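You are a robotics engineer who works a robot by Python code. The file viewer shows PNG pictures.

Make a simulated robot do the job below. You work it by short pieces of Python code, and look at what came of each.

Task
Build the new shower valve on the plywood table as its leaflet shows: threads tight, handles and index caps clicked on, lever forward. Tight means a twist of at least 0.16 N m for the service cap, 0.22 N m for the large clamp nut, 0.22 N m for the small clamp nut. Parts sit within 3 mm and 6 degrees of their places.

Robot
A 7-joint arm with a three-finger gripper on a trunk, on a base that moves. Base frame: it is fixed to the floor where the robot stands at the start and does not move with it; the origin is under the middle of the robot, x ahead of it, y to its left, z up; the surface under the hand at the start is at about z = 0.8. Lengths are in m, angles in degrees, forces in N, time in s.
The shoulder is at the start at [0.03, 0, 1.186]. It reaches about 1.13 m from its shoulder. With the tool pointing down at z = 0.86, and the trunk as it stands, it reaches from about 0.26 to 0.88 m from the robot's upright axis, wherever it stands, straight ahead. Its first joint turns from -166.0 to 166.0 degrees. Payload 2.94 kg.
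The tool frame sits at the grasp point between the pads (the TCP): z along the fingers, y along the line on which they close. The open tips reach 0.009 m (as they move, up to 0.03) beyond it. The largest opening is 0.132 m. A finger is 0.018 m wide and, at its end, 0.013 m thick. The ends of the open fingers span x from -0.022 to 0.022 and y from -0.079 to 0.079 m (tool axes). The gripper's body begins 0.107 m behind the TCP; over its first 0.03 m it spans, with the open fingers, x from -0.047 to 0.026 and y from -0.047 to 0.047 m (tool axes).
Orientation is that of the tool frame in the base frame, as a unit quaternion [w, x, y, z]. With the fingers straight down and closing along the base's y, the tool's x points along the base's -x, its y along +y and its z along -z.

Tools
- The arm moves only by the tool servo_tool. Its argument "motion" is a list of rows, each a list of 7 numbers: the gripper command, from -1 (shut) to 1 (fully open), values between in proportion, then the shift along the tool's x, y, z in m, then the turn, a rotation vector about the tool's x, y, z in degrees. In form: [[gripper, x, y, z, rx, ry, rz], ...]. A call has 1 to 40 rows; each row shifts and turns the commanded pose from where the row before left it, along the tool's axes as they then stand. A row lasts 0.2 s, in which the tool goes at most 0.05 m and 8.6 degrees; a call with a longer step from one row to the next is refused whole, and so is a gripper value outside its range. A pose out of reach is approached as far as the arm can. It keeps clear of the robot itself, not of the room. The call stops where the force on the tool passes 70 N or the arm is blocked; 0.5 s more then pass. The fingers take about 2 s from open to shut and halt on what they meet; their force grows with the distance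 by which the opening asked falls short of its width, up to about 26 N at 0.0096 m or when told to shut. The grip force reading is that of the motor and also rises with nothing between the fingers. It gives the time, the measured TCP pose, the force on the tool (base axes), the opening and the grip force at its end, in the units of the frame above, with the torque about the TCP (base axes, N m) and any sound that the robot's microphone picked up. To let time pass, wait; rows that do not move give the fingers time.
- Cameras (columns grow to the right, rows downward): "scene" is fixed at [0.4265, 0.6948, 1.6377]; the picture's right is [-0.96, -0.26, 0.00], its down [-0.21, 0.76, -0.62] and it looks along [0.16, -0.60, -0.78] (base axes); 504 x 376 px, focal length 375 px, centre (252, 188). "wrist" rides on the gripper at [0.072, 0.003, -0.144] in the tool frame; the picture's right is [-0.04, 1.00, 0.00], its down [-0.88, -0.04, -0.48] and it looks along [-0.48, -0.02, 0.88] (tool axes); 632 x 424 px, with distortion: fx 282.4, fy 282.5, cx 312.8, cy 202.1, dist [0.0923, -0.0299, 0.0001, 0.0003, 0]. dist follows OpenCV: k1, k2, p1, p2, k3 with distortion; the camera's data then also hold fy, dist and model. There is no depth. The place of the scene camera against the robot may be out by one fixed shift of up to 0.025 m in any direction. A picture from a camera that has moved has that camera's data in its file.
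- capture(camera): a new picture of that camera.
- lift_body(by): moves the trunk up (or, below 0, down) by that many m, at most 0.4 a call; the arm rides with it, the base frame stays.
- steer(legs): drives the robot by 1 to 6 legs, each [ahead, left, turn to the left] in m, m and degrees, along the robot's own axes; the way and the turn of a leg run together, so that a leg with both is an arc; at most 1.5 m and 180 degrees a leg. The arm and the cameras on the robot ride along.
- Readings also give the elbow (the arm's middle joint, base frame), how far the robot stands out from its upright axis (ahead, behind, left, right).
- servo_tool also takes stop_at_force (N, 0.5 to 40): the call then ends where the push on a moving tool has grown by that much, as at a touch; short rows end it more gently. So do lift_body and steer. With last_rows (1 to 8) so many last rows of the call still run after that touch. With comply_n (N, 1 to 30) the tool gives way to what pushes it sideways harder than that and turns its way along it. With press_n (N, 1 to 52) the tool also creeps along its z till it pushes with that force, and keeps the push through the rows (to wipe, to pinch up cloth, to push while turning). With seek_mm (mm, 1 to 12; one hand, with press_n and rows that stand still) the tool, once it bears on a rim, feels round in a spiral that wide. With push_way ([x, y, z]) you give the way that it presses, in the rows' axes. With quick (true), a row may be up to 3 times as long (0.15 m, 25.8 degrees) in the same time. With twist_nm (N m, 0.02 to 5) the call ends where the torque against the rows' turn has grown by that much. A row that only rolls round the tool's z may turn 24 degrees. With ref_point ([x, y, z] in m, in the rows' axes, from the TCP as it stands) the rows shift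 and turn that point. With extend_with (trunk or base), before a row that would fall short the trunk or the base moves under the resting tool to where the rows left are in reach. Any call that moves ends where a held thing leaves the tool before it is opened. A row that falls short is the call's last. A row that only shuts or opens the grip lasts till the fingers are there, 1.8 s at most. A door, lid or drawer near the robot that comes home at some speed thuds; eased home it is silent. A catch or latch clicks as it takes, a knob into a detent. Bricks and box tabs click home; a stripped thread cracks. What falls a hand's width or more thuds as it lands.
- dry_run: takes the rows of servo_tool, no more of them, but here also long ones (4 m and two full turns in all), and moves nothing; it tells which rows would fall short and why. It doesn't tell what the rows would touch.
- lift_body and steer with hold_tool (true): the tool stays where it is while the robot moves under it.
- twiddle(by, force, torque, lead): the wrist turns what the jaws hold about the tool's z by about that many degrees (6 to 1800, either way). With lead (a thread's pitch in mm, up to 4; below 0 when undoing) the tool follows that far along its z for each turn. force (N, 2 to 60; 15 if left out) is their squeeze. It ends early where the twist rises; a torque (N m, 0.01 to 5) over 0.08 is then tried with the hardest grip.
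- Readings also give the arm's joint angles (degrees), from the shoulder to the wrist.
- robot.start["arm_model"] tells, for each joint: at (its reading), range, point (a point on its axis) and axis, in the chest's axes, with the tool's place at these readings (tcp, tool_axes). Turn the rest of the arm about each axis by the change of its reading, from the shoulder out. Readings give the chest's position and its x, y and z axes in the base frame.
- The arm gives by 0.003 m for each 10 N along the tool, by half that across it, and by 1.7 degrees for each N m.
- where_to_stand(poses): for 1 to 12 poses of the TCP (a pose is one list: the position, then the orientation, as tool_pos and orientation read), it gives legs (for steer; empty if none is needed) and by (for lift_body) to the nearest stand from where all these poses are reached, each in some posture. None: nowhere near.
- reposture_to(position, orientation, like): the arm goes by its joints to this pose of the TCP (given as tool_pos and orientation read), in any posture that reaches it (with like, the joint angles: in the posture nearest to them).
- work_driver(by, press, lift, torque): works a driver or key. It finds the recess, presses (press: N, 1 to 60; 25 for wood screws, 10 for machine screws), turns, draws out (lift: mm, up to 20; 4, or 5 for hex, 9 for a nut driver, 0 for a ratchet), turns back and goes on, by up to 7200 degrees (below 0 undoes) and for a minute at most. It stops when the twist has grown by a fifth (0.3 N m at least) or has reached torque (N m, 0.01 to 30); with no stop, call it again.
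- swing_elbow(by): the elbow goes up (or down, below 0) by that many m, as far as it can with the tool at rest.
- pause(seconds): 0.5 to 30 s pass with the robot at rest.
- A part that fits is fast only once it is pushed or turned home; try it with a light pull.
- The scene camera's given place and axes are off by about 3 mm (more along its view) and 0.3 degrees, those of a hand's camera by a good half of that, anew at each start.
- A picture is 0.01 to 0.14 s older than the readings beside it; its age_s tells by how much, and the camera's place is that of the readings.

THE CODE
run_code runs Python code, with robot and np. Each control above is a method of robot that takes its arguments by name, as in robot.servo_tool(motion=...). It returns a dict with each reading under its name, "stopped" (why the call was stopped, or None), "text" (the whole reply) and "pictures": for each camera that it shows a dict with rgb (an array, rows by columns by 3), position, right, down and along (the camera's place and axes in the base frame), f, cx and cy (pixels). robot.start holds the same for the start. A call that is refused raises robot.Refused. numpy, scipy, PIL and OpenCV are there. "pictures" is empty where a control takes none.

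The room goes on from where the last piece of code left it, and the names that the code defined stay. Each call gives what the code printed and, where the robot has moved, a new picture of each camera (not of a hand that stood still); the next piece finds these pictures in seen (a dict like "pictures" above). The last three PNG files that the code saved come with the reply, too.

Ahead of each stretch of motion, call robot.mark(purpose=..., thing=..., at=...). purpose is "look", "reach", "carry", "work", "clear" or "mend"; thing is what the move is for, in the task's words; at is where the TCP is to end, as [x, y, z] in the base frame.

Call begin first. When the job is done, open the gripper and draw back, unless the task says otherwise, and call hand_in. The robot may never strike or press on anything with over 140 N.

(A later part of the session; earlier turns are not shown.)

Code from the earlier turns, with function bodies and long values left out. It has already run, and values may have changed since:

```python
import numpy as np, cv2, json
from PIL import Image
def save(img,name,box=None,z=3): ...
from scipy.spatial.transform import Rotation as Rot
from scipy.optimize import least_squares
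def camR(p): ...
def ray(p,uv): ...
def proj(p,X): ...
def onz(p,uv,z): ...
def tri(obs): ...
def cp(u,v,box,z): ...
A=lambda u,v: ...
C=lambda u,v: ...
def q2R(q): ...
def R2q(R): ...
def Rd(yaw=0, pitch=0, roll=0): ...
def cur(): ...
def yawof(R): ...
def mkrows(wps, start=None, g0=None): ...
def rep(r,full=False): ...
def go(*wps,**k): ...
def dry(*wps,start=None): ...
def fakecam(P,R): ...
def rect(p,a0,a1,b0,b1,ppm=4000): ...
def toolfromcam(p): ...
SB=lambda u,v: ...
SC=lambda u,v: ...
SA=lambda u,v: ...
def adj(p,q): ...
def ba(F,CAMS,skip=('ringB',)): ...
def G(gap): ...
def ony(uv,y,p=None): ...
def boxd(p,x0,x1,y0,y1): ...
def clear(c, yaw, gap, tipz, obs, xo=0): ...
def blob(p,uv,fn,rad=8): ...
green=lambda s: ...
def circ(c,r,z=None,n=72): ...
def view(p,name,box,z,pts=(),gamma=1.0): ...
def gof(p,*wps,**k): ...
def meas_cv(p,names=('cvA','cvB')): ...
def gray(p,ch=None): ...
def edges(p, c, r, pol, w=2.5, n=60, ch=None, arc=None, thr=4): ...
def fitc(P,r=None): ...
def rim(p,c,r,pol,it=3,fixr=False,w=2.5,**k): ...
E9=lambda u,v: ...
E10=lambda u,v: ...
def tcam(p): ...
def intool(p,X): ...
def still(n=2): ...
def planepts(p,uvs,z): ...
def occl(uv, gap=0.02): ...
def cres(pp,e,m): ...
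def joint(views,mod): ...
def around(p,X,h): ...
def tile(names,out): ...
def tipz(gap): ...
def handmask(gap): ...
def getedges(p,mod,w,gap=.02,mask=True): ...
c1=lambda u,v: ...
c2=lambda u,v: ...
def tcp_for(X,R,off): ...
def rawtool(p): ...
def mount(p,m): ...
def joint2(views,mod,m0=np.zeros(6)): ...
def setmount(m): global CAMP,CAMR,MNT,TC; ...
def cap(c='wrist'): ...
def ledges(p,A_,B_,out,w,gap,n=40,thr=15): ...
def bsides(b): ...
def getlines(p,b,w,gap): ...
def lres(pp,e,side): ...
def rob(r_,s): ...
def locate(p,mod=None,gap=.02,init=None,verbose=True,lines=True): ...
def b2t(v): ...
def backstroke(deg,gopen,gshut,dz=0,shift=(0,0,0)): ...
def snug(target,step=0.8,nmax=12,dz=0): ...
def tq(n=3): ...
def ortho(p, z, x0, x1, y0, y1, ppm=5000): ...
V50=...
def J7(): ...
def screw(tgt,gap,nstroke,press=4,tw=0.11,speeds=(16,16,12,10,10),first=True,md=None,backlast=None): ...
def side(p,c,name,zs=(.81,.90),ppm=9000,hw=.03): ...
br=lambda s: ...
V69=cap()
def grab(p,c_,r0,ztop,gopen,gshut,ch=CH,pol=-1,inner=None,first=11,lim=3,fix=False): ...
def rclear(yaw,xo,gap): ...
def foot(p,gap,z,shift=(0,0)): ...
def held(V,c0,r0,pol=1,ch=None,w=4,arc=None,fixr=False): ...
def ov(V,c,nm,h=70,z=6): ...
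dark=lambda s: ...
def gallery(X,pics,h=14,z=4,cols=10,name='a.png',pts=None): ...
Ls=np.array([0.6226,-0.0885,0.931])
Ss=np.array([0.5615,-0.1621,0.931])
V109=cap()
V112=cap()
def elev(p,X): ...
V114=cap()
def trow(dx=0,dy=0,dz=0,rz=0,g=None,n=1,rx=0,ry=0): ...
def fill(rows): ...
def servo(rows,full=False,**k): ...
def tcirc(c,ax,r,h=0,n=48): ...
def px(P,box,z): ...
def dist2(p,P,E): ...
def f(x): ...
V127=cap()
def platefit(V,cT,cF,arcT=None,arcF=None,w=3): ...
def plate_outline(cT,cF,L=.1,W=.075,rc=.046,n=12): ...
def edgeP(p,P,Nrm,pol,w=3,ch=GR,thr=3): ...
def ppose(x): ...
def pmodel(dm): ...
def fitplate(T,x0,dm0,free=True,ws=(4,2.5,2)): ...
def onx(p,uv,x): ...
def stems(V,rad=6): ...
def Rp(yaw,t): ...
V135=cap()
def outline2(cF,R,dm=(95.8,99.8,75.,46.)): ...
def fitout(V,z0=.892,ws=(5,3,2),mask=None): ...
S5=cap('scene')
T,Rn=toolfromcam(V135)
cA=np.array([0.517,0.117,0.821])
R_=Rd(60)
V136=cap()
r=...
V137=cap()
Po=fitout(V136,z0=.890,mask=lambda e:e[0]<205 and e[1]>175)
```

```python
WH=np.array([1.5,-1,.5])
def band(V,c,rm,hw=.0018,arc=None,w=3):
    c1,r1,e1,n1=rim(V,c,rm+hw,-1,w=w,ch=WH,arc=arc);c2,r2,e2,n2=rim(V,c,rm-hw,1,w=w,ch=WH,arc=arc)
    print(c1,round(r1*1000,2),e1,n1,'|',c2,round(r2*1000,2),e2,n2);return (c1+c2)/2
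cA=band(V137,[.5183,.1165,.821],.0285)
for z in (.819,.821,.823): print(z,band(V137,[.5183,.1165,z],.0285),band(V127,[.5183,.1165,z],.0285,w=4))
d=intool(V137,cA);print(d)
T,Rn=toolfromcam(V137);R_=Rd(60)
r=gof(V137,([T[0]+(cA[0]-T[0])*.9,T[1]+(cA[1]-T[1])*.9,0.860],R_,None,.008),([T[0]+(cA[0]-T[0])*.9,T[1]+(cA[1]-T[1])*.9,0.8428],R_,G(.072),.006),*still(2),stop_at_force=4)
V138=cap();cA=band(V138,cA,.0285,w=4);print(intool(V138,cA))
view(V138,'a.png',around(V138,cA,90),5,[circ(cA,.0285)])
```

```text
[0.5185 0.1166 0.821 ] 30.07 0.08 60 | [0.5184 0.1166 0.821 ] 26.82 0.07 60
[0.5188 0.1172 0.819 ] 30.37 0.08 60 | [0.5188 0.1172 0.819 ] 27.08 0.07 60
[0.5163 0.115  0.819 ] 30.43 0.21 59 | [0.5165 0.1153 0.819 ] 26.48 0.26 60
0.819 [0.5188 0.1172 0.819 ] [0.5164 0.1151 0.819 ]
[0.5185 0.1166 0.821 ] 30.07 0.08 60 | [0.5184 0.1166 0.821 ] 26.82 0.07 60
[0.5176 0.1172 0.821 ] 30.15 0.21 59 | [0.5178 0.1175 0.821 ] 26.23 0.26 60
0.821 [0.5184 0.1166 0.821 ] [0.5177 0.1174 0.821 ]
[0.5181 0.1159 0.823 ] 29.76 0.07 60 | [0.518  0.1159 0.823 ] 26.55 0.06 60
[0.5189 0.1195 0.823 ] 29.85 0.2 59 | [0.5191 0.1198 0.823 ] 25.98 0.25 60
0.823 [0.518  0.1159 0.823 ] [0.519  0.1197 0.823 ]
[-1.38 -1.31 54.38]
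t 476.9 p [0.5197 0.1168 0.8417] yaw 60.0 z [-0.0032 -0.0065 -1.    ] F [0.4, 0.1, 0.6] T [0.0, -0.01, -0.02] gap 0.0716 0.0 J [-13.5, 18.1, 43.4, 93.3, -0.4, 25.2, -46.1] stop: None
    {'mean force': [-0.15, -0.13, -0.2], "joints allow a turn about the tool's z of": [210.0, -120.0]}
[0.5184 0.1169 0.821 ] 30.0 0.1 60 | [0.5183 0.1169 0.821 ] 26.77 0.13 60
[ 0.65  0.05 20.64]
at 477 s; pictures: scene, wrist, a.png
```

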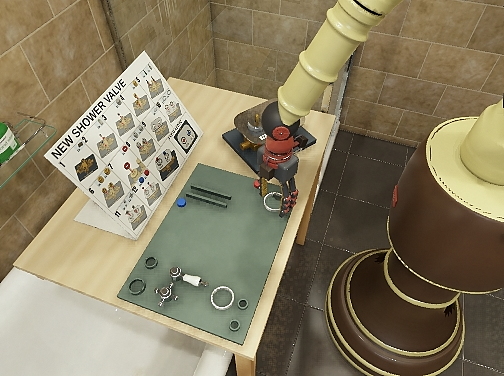

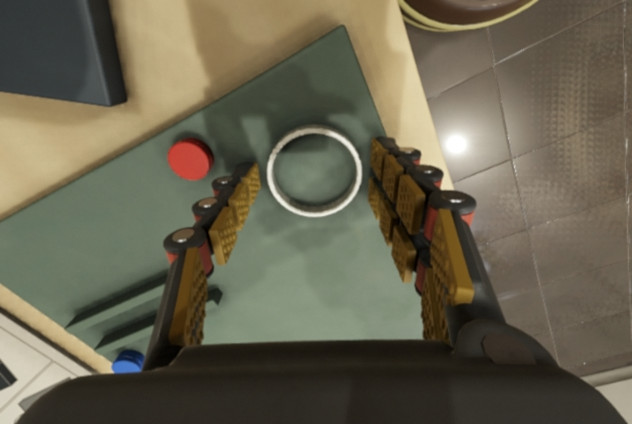

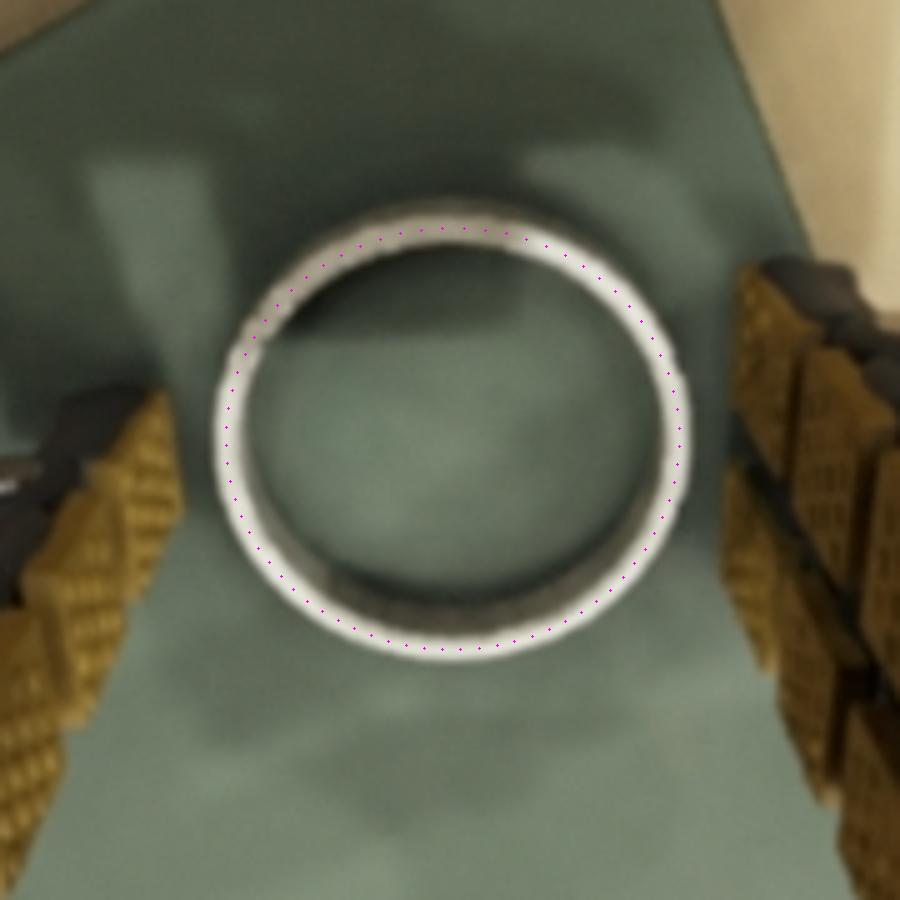

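```python
r=servo(trow(.3,0,-.9,g=G(.050))+trow())
V139=cap();d=intool(V139,cA);print(d);o0=band(tcam(V139),d/1000,.0285,arc=[(-50,50),(130,230)])*1000
if not r['stopped'] and r['grasp_force']>20:
    robot.mark(purpose='carry',thing='large trim ring',at=[0.6226,-0.0885,0.922])
    r=servo(trow(0,0,-15,n=3))
V140=cap();OA=band(tcam(V140),d/1000,.0285,arc=[(-50,50),(130,230)])*1000;print(o0,OA)
view(tcam(V140),'a.png',around(tcam(V140),OA/1000,80),5,[circ(OA/1000,.0285)])
```

```text
t 478.1 p [0.5198 0.1165 0.8435] yaw 60.0 z [ 0.004  -0.0069 -1.    ] F [0.1, -1.1, 0.1] T [-0.02, -0.02, 0.05] gap 0.059 23.2 J [-13.4, 17.7, 43.6, 93.7, -0.5, 24.6, -46.1] stop: None
    {"joints allow a turn about the tool's z of": [210.0, -120.0]}
[ 0.32  0.52 22.77]
[-0.0004 -0.0001  0.0228] 30.15 0.1 34 | [-0.0003  0.      0.0228] 26.89 0.17 34
t 479.1 p [0.5187 0.116  0.8583] yaw 60.0 z [ 0.004  -0.0069 -1.    ] F [0.4, 1.1, 0.4] T [0.02, -0.01, 0.01] gap 0.059 5.0 J [-13.4, 16.2, 42.9, 94.4, -0.5, 26.0, -46.1] stop: None
    {"joints allow a turn about the tool's z of": [210.0, -120.0]}
[-0.0004 -0.0001  0.0228] 29.98 0.11 34 | [-0.0003  0.0001  0.0228] 26.86 0.16 34
[-0.3378 -0.0426 22.77  ] [-0.3915 -0.0175 22.77  ]
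at 479 s; pictures: scene, wrist, a.png
```

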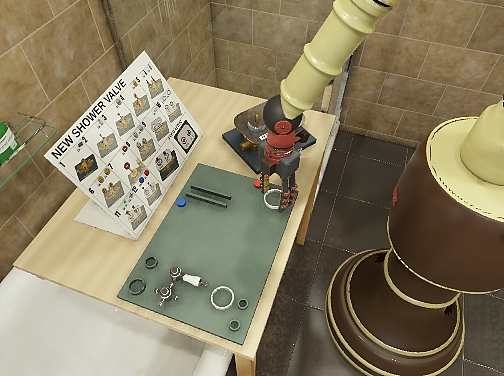

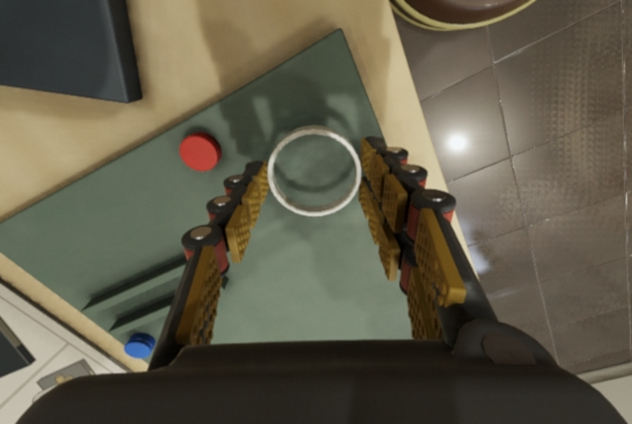

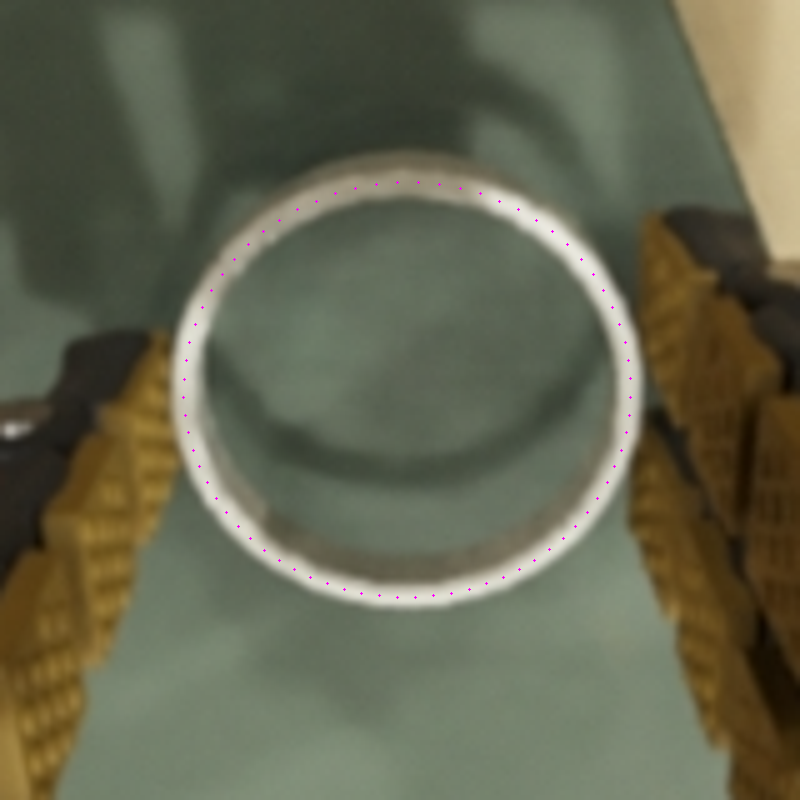

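```python
T,Rn=toolfromcam(V140);R_=Rn
P=tcp_for([Ls[0],Ls[1],0.923],R_,OA);print(P)
r=gof(V140,([0.525,0.10,0.92],R_,G(.044),.03),([0.575,0.0,0.972],R_,None,.04),([P[0]-.005,P[1]+.009,0.977],R_,None,.035),([P[0],P[1],0.966],R_,None,.014),(P,R_,None,.01),*still(3))
V141=cap()
def stem(V,X,rad=6):
    uv=blob(V,proj(V,X)[0],lambda s:s[...,0]+s[...,1]-(s[...,0]+s[...,1]).min(),rad);uv=blob(V,uv,lambda s:s[...,0]+s[...,1]-(s[...,0]+s[...,1]).min(),rad);return onz(V,uv,X[2])
l1=stem(V141,Ls);print(intool(V141,l1),intool(V141,Ls));T,Rn=toolfromcam(V141)
view(V141,'a.png',around(V141,Ls-[0,0,.015],70),6,[circ(l1,.0043,n=16),circ(Ls,.0237,.909,n=36),circ(T+Rn.apply(OA/1000),.0285,n=36)],gamma=.9)
```

```text
[ 0.6223 -0.0887  0.9458]
t 482.7 p [ 0.6247 -0.0922  0.9453] yaw 59.9 z [-0.0015 -0.0055 -1.    ] F [0.2, 0.3, 0.0] T [0.01, -0.02, -0.03] gap 0.059 22.9 J [8.8, 20.8, 33.3, 83.2, -0.2, 42.5, -68.6] stop: None
    {'mean force': [0.04, -0.09, -0.4], "joints allow a turn about the tool's z of": [240.0, -100.0]}
[-2.46  1.57 14.66] [-1.3   2.14 14.67]
at 483 s; pictures: scene, wrist, a.png
```

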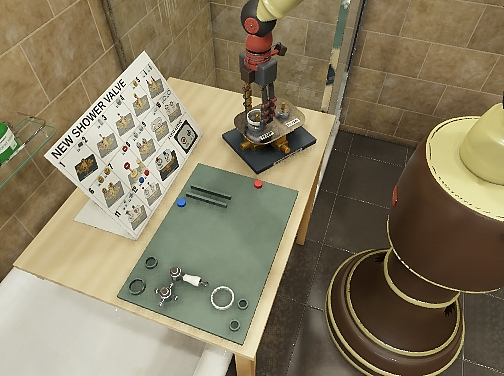

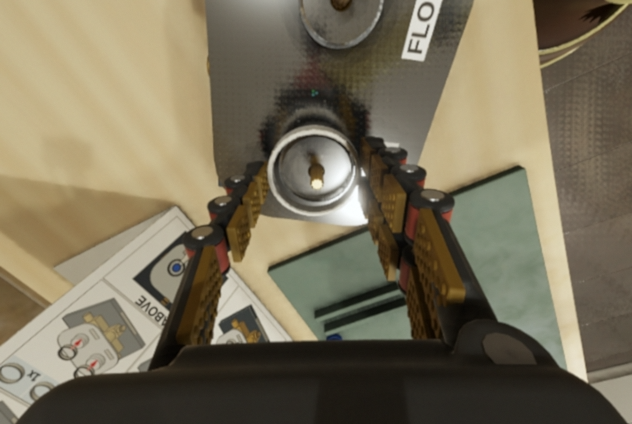

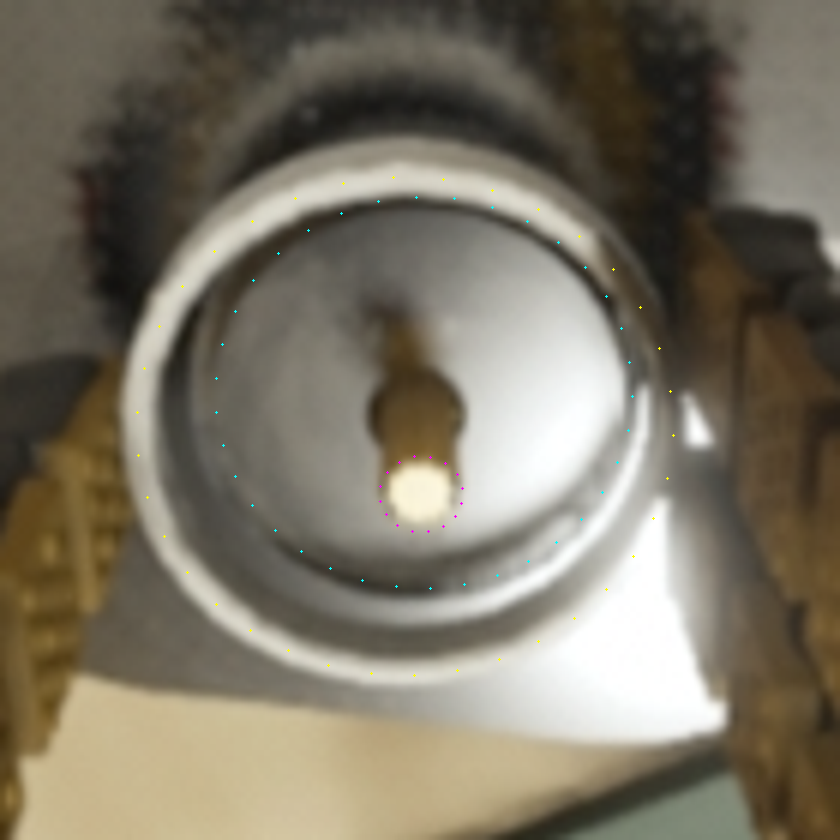

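```python
r=servo(trow(-1.55,1.15,2.5,n=2)+trow(0,0,7.5,n=4)+trow(0,0,9,n=3)+trow(0,0,8,n=4),stop_at_force=5)
V142=cap();l1=stem(V142,Ls,7);print(intool(V142,l1),intool(V142,Ls));T,Rn=toolfromcam(V142)
view(V142,'a.png',around(V142,Ls-[0,0,.028],70),6,[circ(l1,.0043,n=16),circ(l1,.0237,.909,n=36),circ(T+Rn.apply(OA/1000),.0285,n=36)],gamma=.9)
```

```text
t 486.0 p [ 0.6242 -0.0901  0.9207] yaw 59.9 z [-0.0025 -0.0037 -1.    ] F [0.0, 1.4, -0.2] T [0.05, 0.02, 0.01] gap 0.059 22.5 J [8.6, 22.6, 34.3, 82.7, -0.1, 40.4, -68.6] stop: stopped in row 13: the force on the tool changed by as much as was asked; the commanded pose now lies on the row's line, as far along as the tool got
    {"joints allow a turn about the tool's z of": [240.0, -100.0], 'stopped in row 13': "the force on the tool changed by as much as was asked; the commanded pose now lies on the row's line, as far along as the tool got"}
[-0.79  0.56 -9.44] [ 0.32  1.04 -9.44]
at 486 s; pictures: scene, wrist, a.png
```

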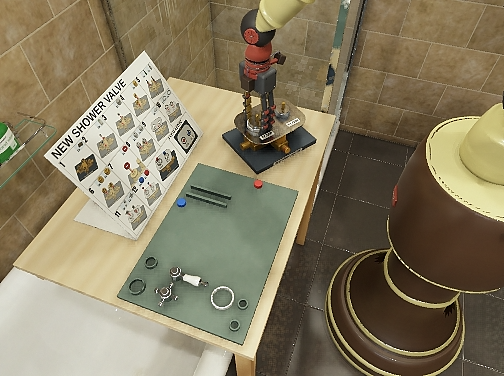

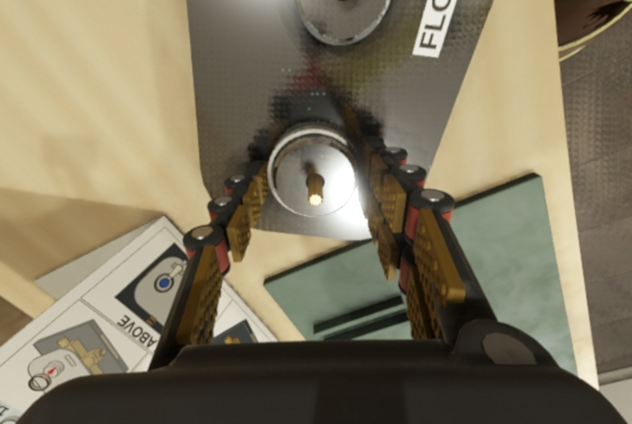

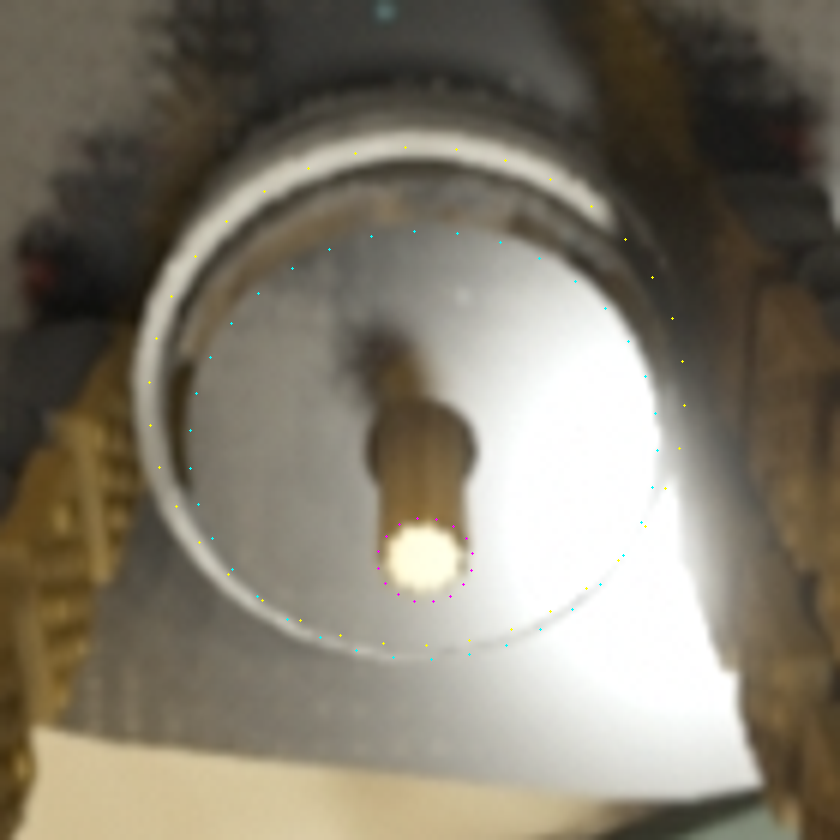

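```python
robot.mark(purpose='clear',thing='large trim ring',at=[0.6242,-0.09,0.972])
r=servo(trow(g=G(.070))+trow(0,0,-12,n=1))
cB=np.array([0.573,0.4105,0.821]);R_=Rd(5)
if not r['stopped'] and r['finger_gap']>.066:
    V143=cap()
    robot.mark(purpose='reach',thing='small trim ring',at=[0.573,0.4105,0.843])
    r=gof(V143,([0.6235,-0.088,0.972],Rd(58),None,.02),([0.615,0.0,0.985],Rd(48),G(.068),.045),([0.577,0.37,0.945],Rd(7),G(.066),.047),([cB[0],cB[1],0.91],R_,None,.03),([cB[0],cB[1],0.88],R_,None,.014),*still(3))
V144=cap();cB=band(V144,cB,.0245,w=5);print(intool(V144,cB))
view(V144,'a.png',(200,40,440,280),4,[circ(cB,.0245)]+foot(V144,.064,.814))
Image.fromarray(ortho(V144,.832,.605,.745,.355,.485,6000)).save('b.png')
```

```text
t 487.5 p [ 0.6256 -0.0905  0.9329] yaw 59.9 z [-0.0025 -0.0037 -1.    ] F [0.5, 0.0, 0.4] T [0.03, 0.02, 0.0] gap 0.0704 0.0 J [8.6, 21.8, 33.7, 82.8, -0.2, 41.6, -68.5] stop: None
    {"joints allow a turn about the tool's z of": [240.0, -100.0]}
t 491.5 p [0.5732 0.4102 0.8825] yaw 4.9 z [ 0.0039  0.0022 -1.    ] F [0.3, -0.6, 0.7] T [-0.01, -0.02, -0.01] gap 0.0664 0.0 J [-36.9, 36.1, 29.9, 69.3, 0.0, 44.2, 32.0] stop: None
    {'mean force': [0.08, -0.3, -0.71], "joints allow a turn about the tool's z of": [140.0, -200.0]}
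[0.5726 0.4105 0.821 ] 26.04 0.13 60 | [0.5725 0.4106 0.821 ] 22.66 0.14 60
[ 1.68  0.44 61.67]
at 492 s; pictures: scene, wrist, a.png, b.png
```

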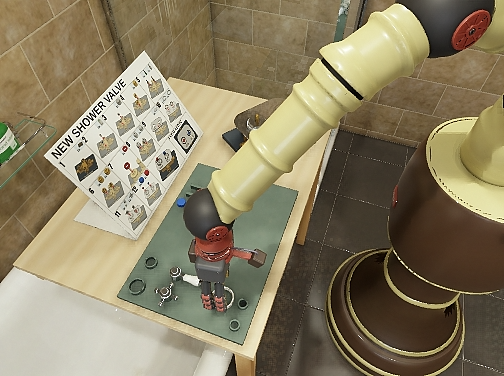

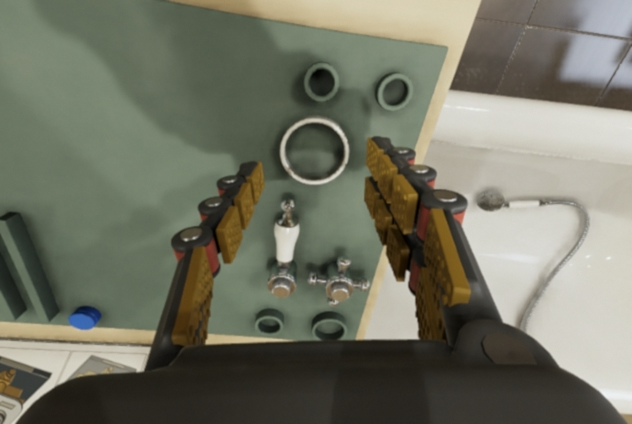

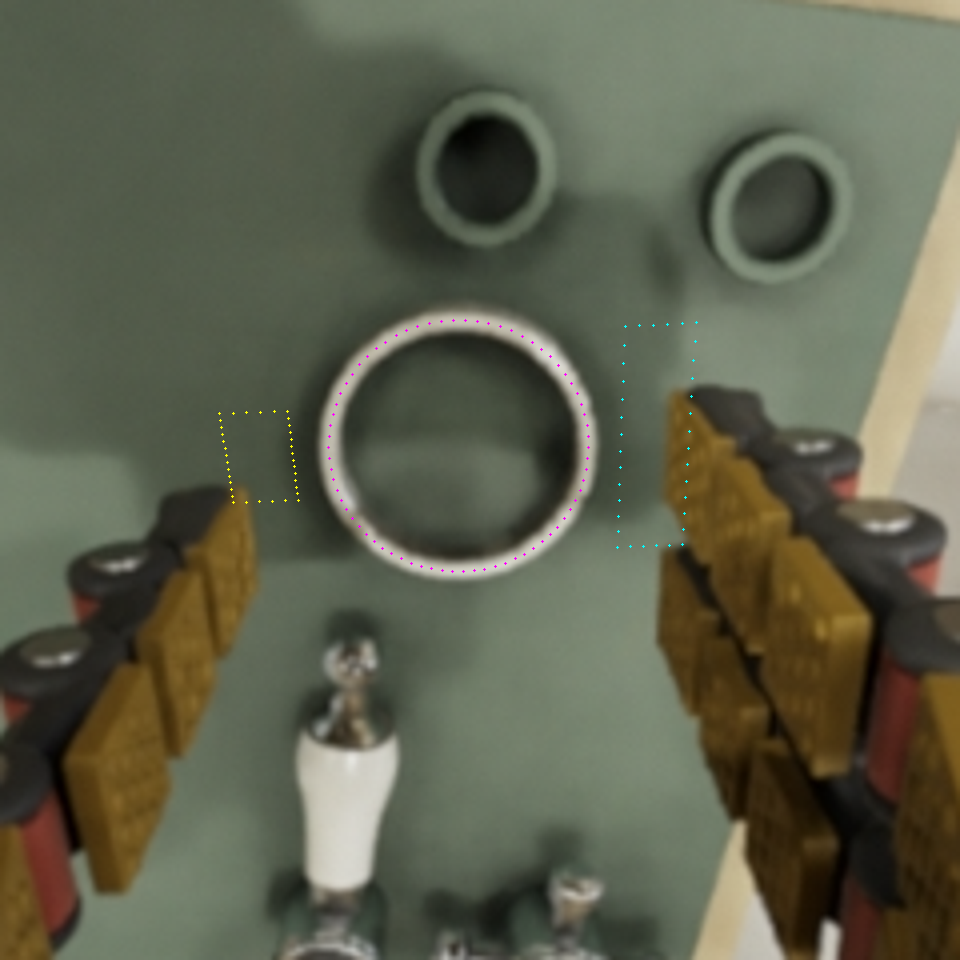

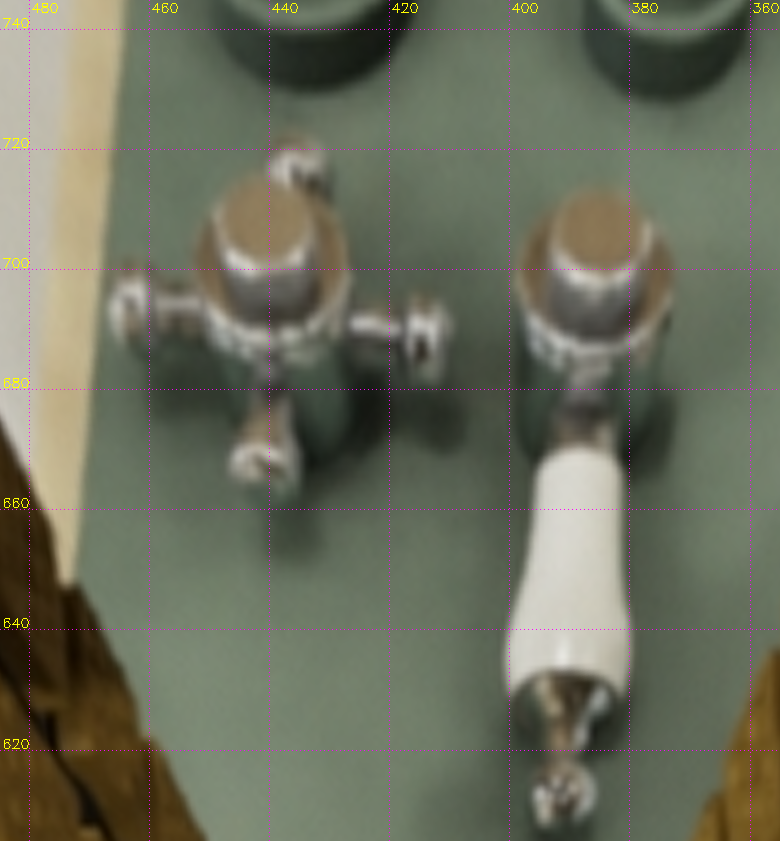

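```python
T,Rn=toolfromcam(V144);R_=Rd(5);xy=T[:2]+(cB[:2]-T[:2])*.9
r=gof(V144,([*xy,0.862],R_,None,.01),([*xy,0.8432],R_,G(.062),.0065),*still(2),stop_at_force=4)
V145=cap();cB=band(V145,cB,.0245,w=4);d=intool(V145,cB);print(d)
if not r['stopped'] and np.hypot(d[0],d[1])<2.5:
    r=servo(trow(d[0]*.7,d[1]*.7,min(0,d[2]-22.7),g=G(.040))+trow()+trow())
    V146=cap();d=intool(V146,cB);o0=band(tcam(V146),d/1000,.0245,arc=[(-50,50),(130,230)])*1000
    if not r['stopped'] and r['grasp_force']>20:
        robot.mark(purpose='carry',thing='small trim ring',at=[0.5615,-0.1621,0.921])
        r=servo(trow(0,0,-15,n=3))
    V147=cap();OB=band(tcam(V147),o0/1000,.0245,arc=[(-50,50),(130,230)])*1000;print(o0,OB)
    view(tcam(V147),'a.png',around(tcam(V147),OB/1000,80),5,[circ(OB/1000,.0245)])
```

```text
t 493.6 p [0.5734 0.4113 0.8421] yaw 4.9 z [-0.0041  0.0018 -1.    ] F [-0.1, 0.4, -0.2] T [0.01, 0.01, -0.01] gap 0.0621 0.1 J [-36.9, 39.6, 30.7, 67.7, 0.4, 41.7, 31.7] stop: None
    {'mean force': [0.19, 0.06, -0.13], "joints allow a turn about the tool's z of": [140.0, -200.0]}
[0.5721 0.4103 0.821 ] 26.18 0.14 60 | [0.572  0.4103 0.821 ] 22.88 0.19 60
[ 0.37 -0.6  22.88]
t 495.1 p [0.572  0.4106 0.8427] yaw 5.0 z [ 0.0038  0.0042 -1.    ] F [0.5, 0.1, 0.7] T [0.0, 0.02, 0.01] gap 0.0512 25.5 J [-37.1, 39.2, 30.9, 68.1, 0.1, 41.1, 32.1] stop: None
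    {'mean force': [-0.21, 0.62, 0.58], "joints allow a turn about the tool's z of": [140.0, -200.0]}
[-0.0001 -0.0001  0.022 ] 25.96 0.09 34 | [ 0.0001 -0.0001  0.022 ] 22.76 0.2 34
t 496.1 p [0.5718 0.4091 0.8563] yaw 5.0 z [ 0.0038  0.0042 -1.    ] F [0.0, -0.3, -0.5] T [-0.03, -0.01, 0.01] gap 0.0512 25.8 J [-37.0, 38.0, 30.7, 68.7, 0.1, 42.1, 32.0] stop: None
    {"joints allow a turn about the tool's z of": [140.0, -200.0]}
[-0.0001 -0.0001  0.022 ] 25.98 0.1 33 | [ 0.0001 -0.0001  0.022 ] 22.79 0.26 34
[ 0.0209 -0.1281 21.96  ] [ 0.0089 -0.0864 21.96  ]
at 496 s; pictures: scene, wrist, a.png
```

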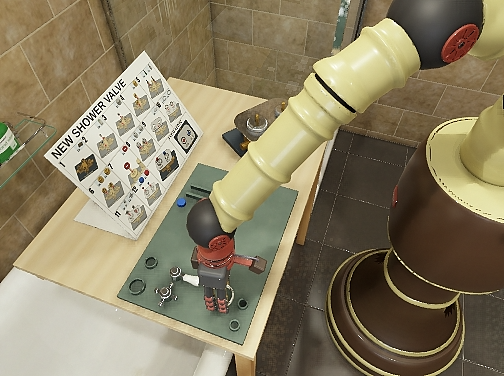

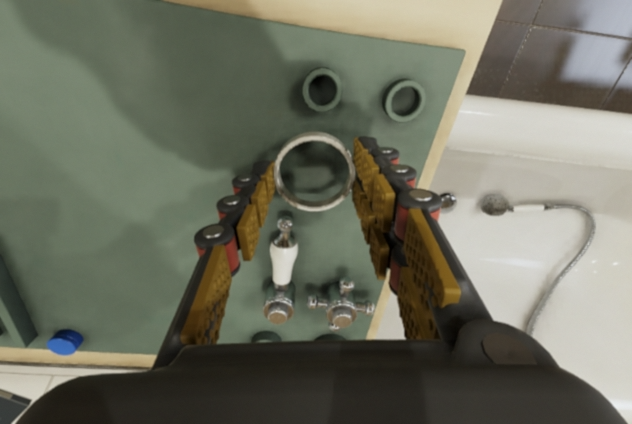

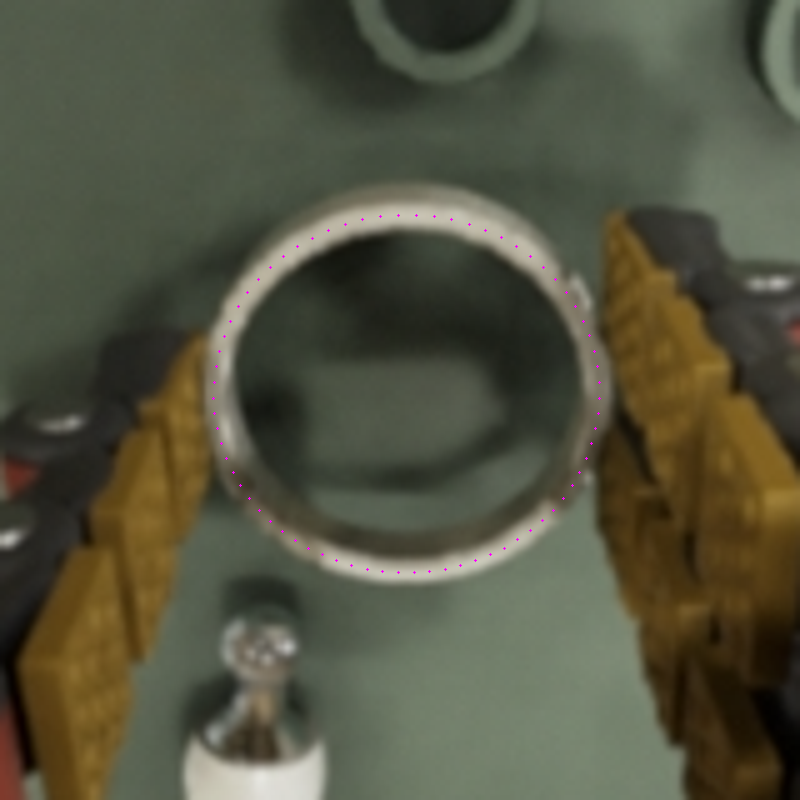

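```python
T,Rn=toolfromcam(V147);R_=Rd(5)
P=tcp_for([Ss[0],Ss[1],0.9235],R_,OB);print(P)
r=gof(V147,([0.571,0.385,0.905],R_,None,.03),([0.56,0.10,0.975],R_,None,.047),([0.558,-0.11,0.98],R_,None,.045),([P[0],P[1]+.008,0.977],R_,None,.025),([P[0],P[1],0.966],R_,None,.014),(P,R_,None,.01),*still(3))
V148=cap()
s1=stem(V148,Ss);print(intool(V148,s1),intool(V148,Ss));T,Rn=toolfromcam(V148)
view(V148,'a.png',around(V148,Ss-[0,0,.015],60),7,[circ(s1,.0043,n=16),circ(s1,.020,.909,n=36),circ(T+Rn.apply(OB/1000),.0245,n=36)],gamma=.9)
```

```text
[ 0.5615 -0.162   0.9455]
t 501.6 p [ 0.5612 -0.1627  0.9424] yaw 4.9 z [-0.0002  0.004  -1.    ] F [0.5, -0.1, -0.2] T [0.02, 0.01, 0.01] gap 0.0512 25.5 J [17.3, 15.3, 35.7, 90.1, 0.4, 38.8, -22.6] stop: None
    {'mean force': [0.07, 0.06, -0.47], "joints allow a turn about the tool's z of": [190.0, -150.0]}
[ 1.55  0.73 12.53] [-0.87 -0.47 12.53]
at 502 s; pictures: scene, wrist, a.png
```

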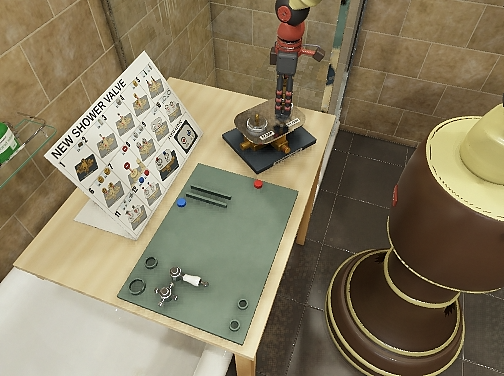

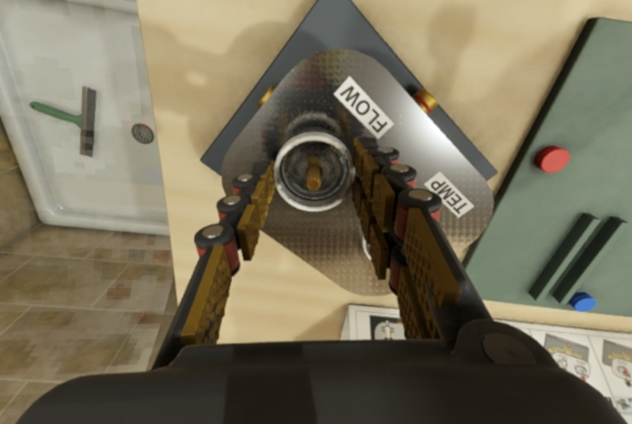

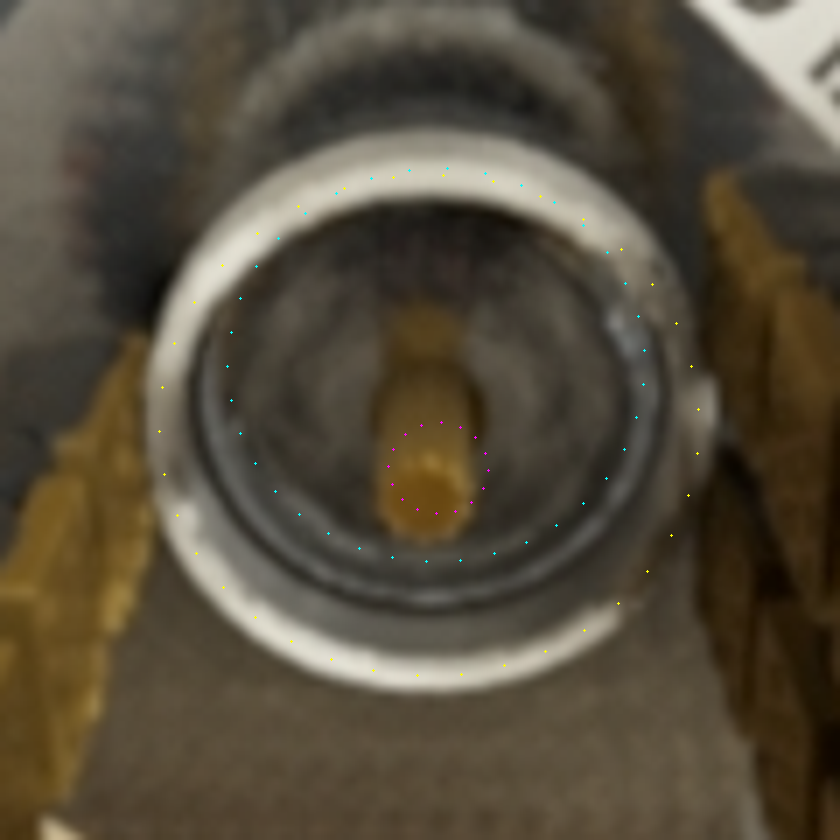

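```python
r=servo(trow(-.9,-.2,1.5,n=1)+trow(0,0,7.5,n=4)+trow(0,0,8,n=3)+trow(0,0,8,n=4),stop_at_force=5)
V149=cap();print(intool(V149,Ss));T,Rn=toolfromcam(V149)
view(V149,'a.png',around(V149,Ss-[0,0,.028],60),7,[circ(Ss,.0043,n=16),circ(Ss,.020,.909,n=36),circ(T+Rn.apply(OB/1000),.0245,n=36)],gamma=.8)
# handles: earlier close views
names=[]
for k in ('V48','V50','V68','V69','V144','V147'):
    p=globals()[k];X=np.array([.692,.412,.835]);u,v=proj(p,X)[0];print(k,p['position'],round(u),round(v),elev(p,X))
```

```text
t 504.8 p [ 0.562  -0.163   0.9199] yaw 5.0 z [ 0.0021 -0.0019 -1.    ] F [-0.1, 0.1, 2.6] T [-0.08, -0.06, 0.01] gap 0.0512 25.8 J [17.1, 17.1, 36.7, 89.4, 0.0, 36.4, -22.1] stop: stopped in row 12: the force on the tool changed by as much as was asked; the commanded pose now lies on the row's line, as far along as the tool got
    {"joints allow a turn about the tool's z of": [190.0, -150.0], 'stopped in row 12': "the force on the tool changed by as much as was asked; the commanded pose now lies on the row's line, as far along as the tool got"}
[ -0.3    0.84 -10.67]
V48 [0.6039 0.3733 1.0354] 241 171 (np.float64(64.33911493864909), np.float64(0.22231809489995322))
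V50 [0.5971 0.3727 1.0034] 223 195 (np.float64(58.605340812586775), np.float64(0.1972697801582642))
V68 [0.7409 0.3061 1.0353] 427 165 (np.float64(59.782251836667825), np.float64(0.23180537119199082))
V69 [0.7381 0.3032 1.0093] 437 185 (np.float64(55.86111465117177), np.float64(0.2105935643354546))
V144 [0.5027 0.4063 1.0269] 310 284 (np.float64(45.37194833636574), np.float64(0.2696489702142145))
V147 [0.5003 0.4055 1.0007] 310 309 (np.float64(40.81716199764266), np.float64(0.25350708375495873))
at 505 s; pictures: scene, wrist, a.png
```

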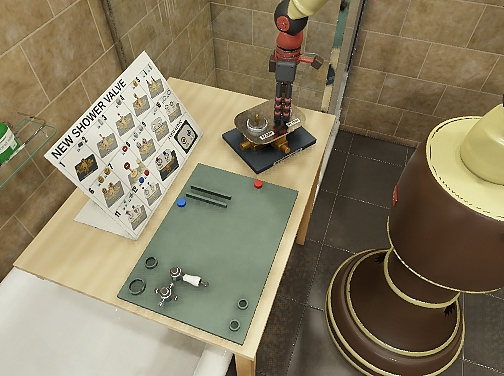

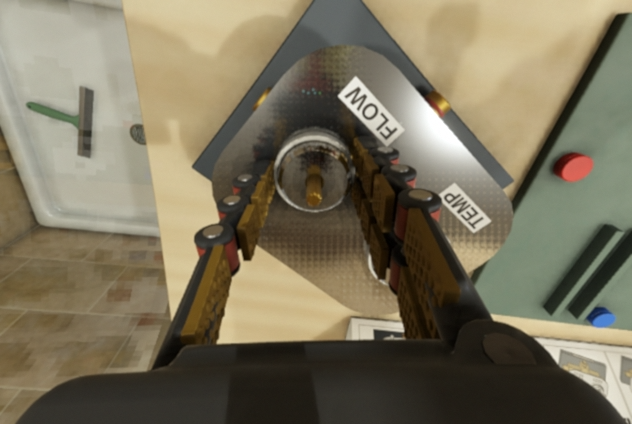

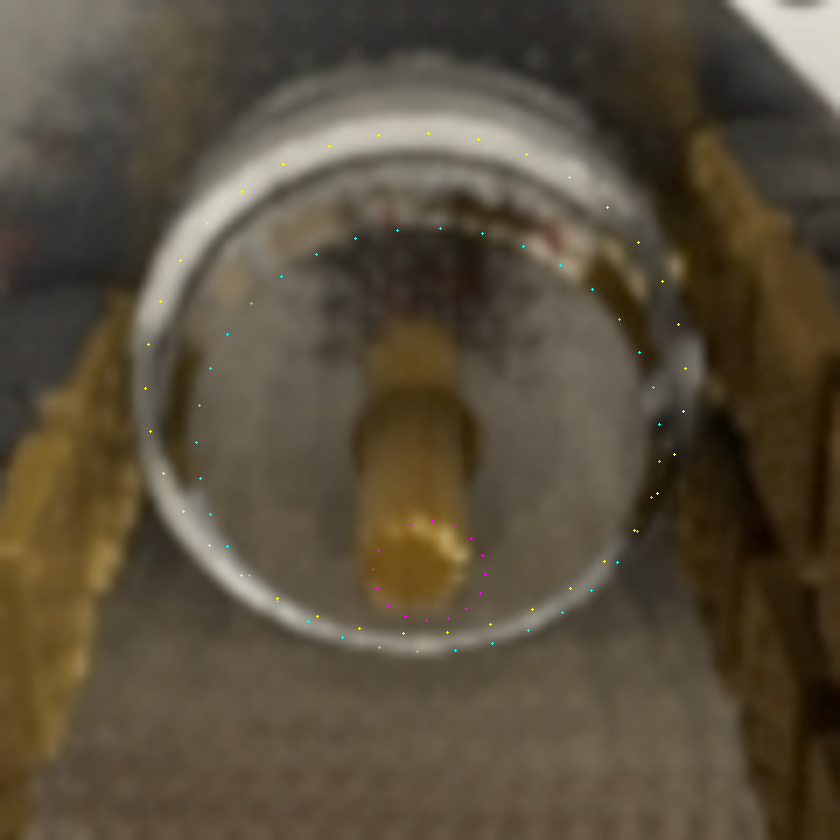

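```python
X=np.array([.685,.412,.835])
def crop(p,X,hw,hh,z,pts=(),g=.8):
    u,v=proj(p,X)[0];u,v=int(u),int(v);box=(u-hw,v-hh,u+hw,v+hh);view(p,'t.png',box,z,pts,gamma=g);return np.array(Image.open('t.png')),box
a,b1=crop(V50,X,75,75,6);b,b2=crop(V69,X,75,75,6);print(b1,b2)
Image.fromarray(np.hstack([a,b])).save('a.png')
a,b3=crop(V147,X,65,50,7);b,b4=crop(V144,X,65,50,7);print(b3,b4)
Image.fromarray(np.hstack([a,b])).save('b.png')
im=Image.fromarray(V114['rgb']).crop((20,205,440,424)).rotate(180).resize((1680,876),Image.BICUBIC);im.save('c.png')
```

```text
(155, 114, 305, 264) (372, 105, 522, 255)
(245, 252, 375, 352) (244, 227, 374, 327)
at 505 s; pictures: t.png, b.png, c.png
```

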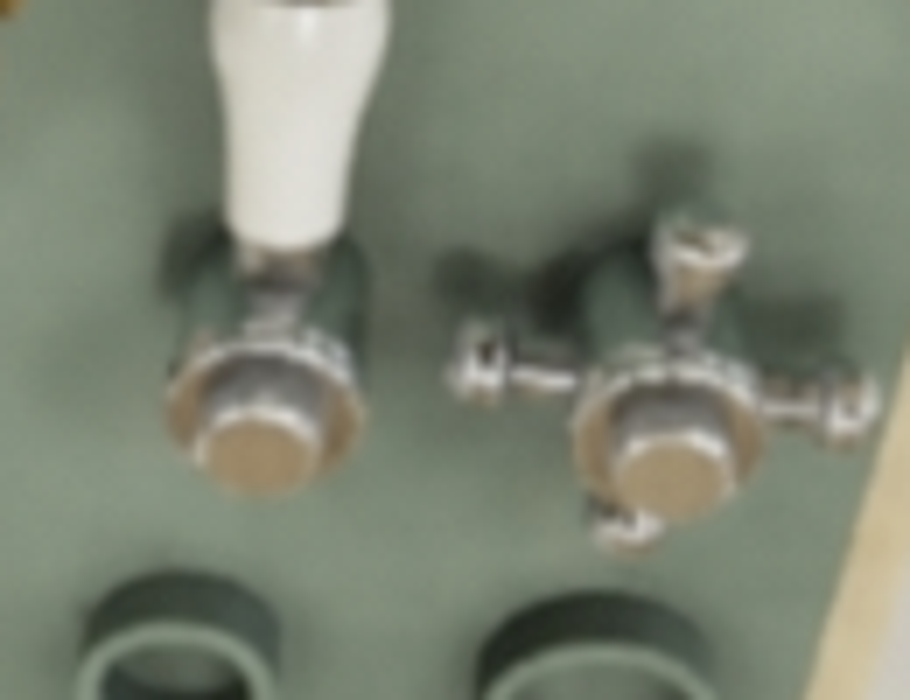

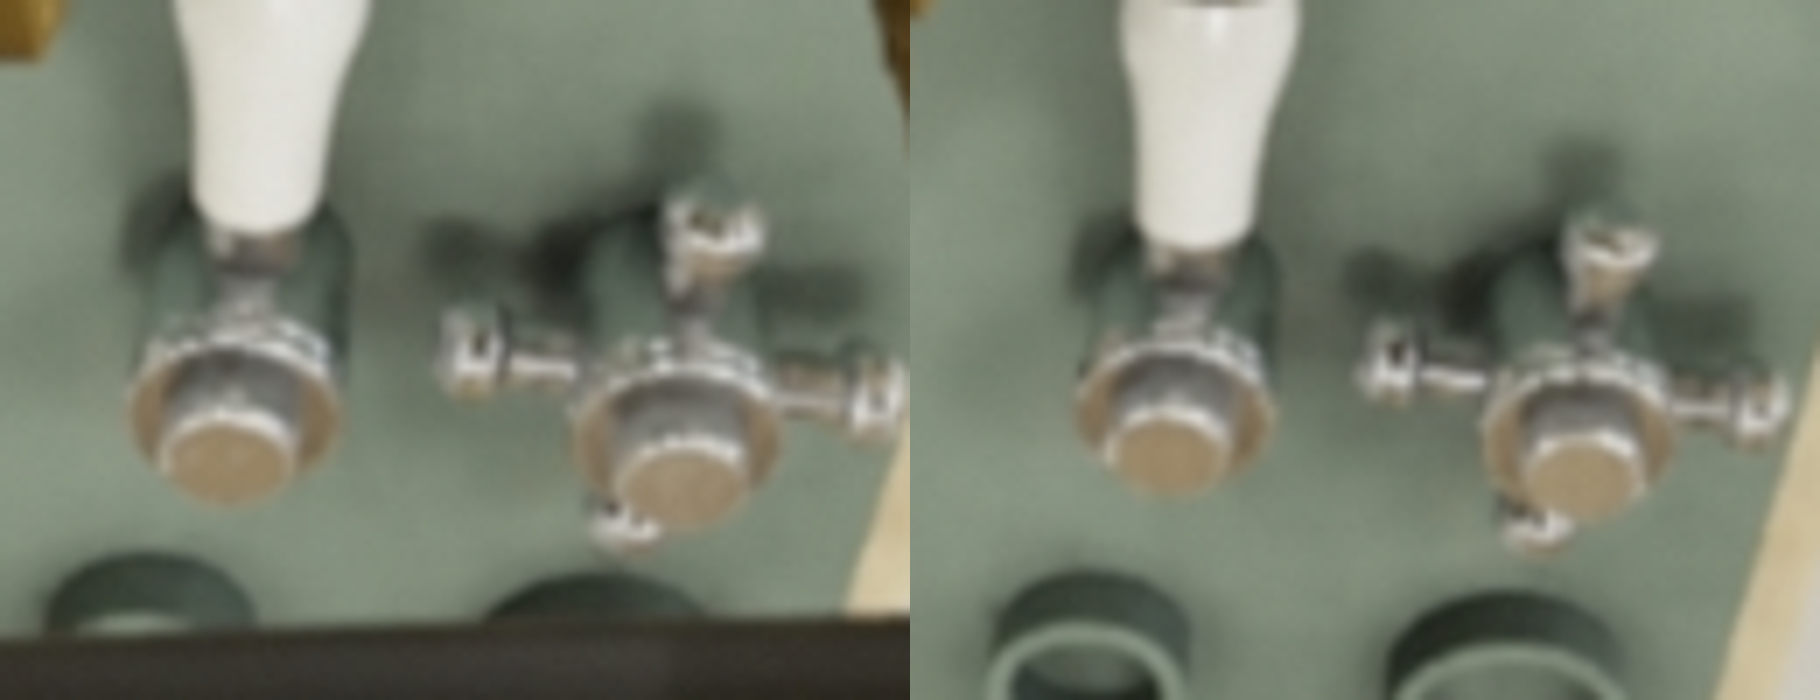

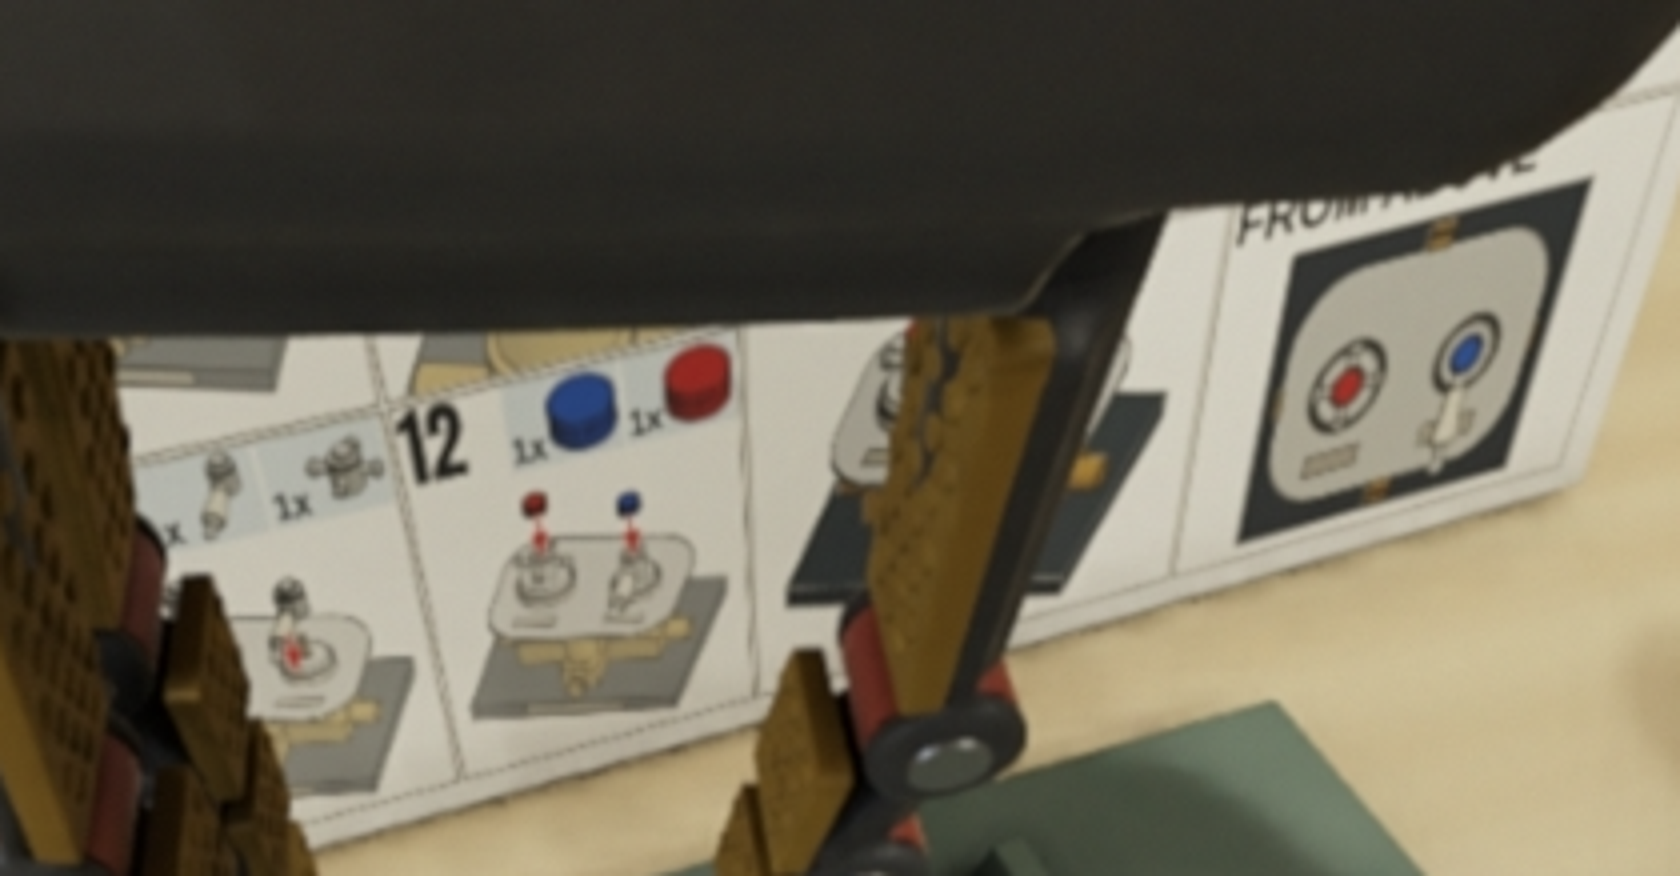

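```python
a,b1=crop(V50,X,75,75,6);b,b2=crop(V69,X,75,75,6)
Image.fromarray(np.hstack([a,b])).save('b.png')
# 'from above' panel, best view
Image.fromarray(V109['rgb']).crop((490,100,620,230)).resize((780,780),Image.BICUBIC).save('t1.png')
Image.fromarray(V112['rgb']).crop((495,110,632,247)).resize((822,822),Image.BICUBIC).save('t2.png');tile(['t1.png','t2.png'],'c.png')
```

```text
at 505 s; pictures: t1.png, t2.png, c.png
```

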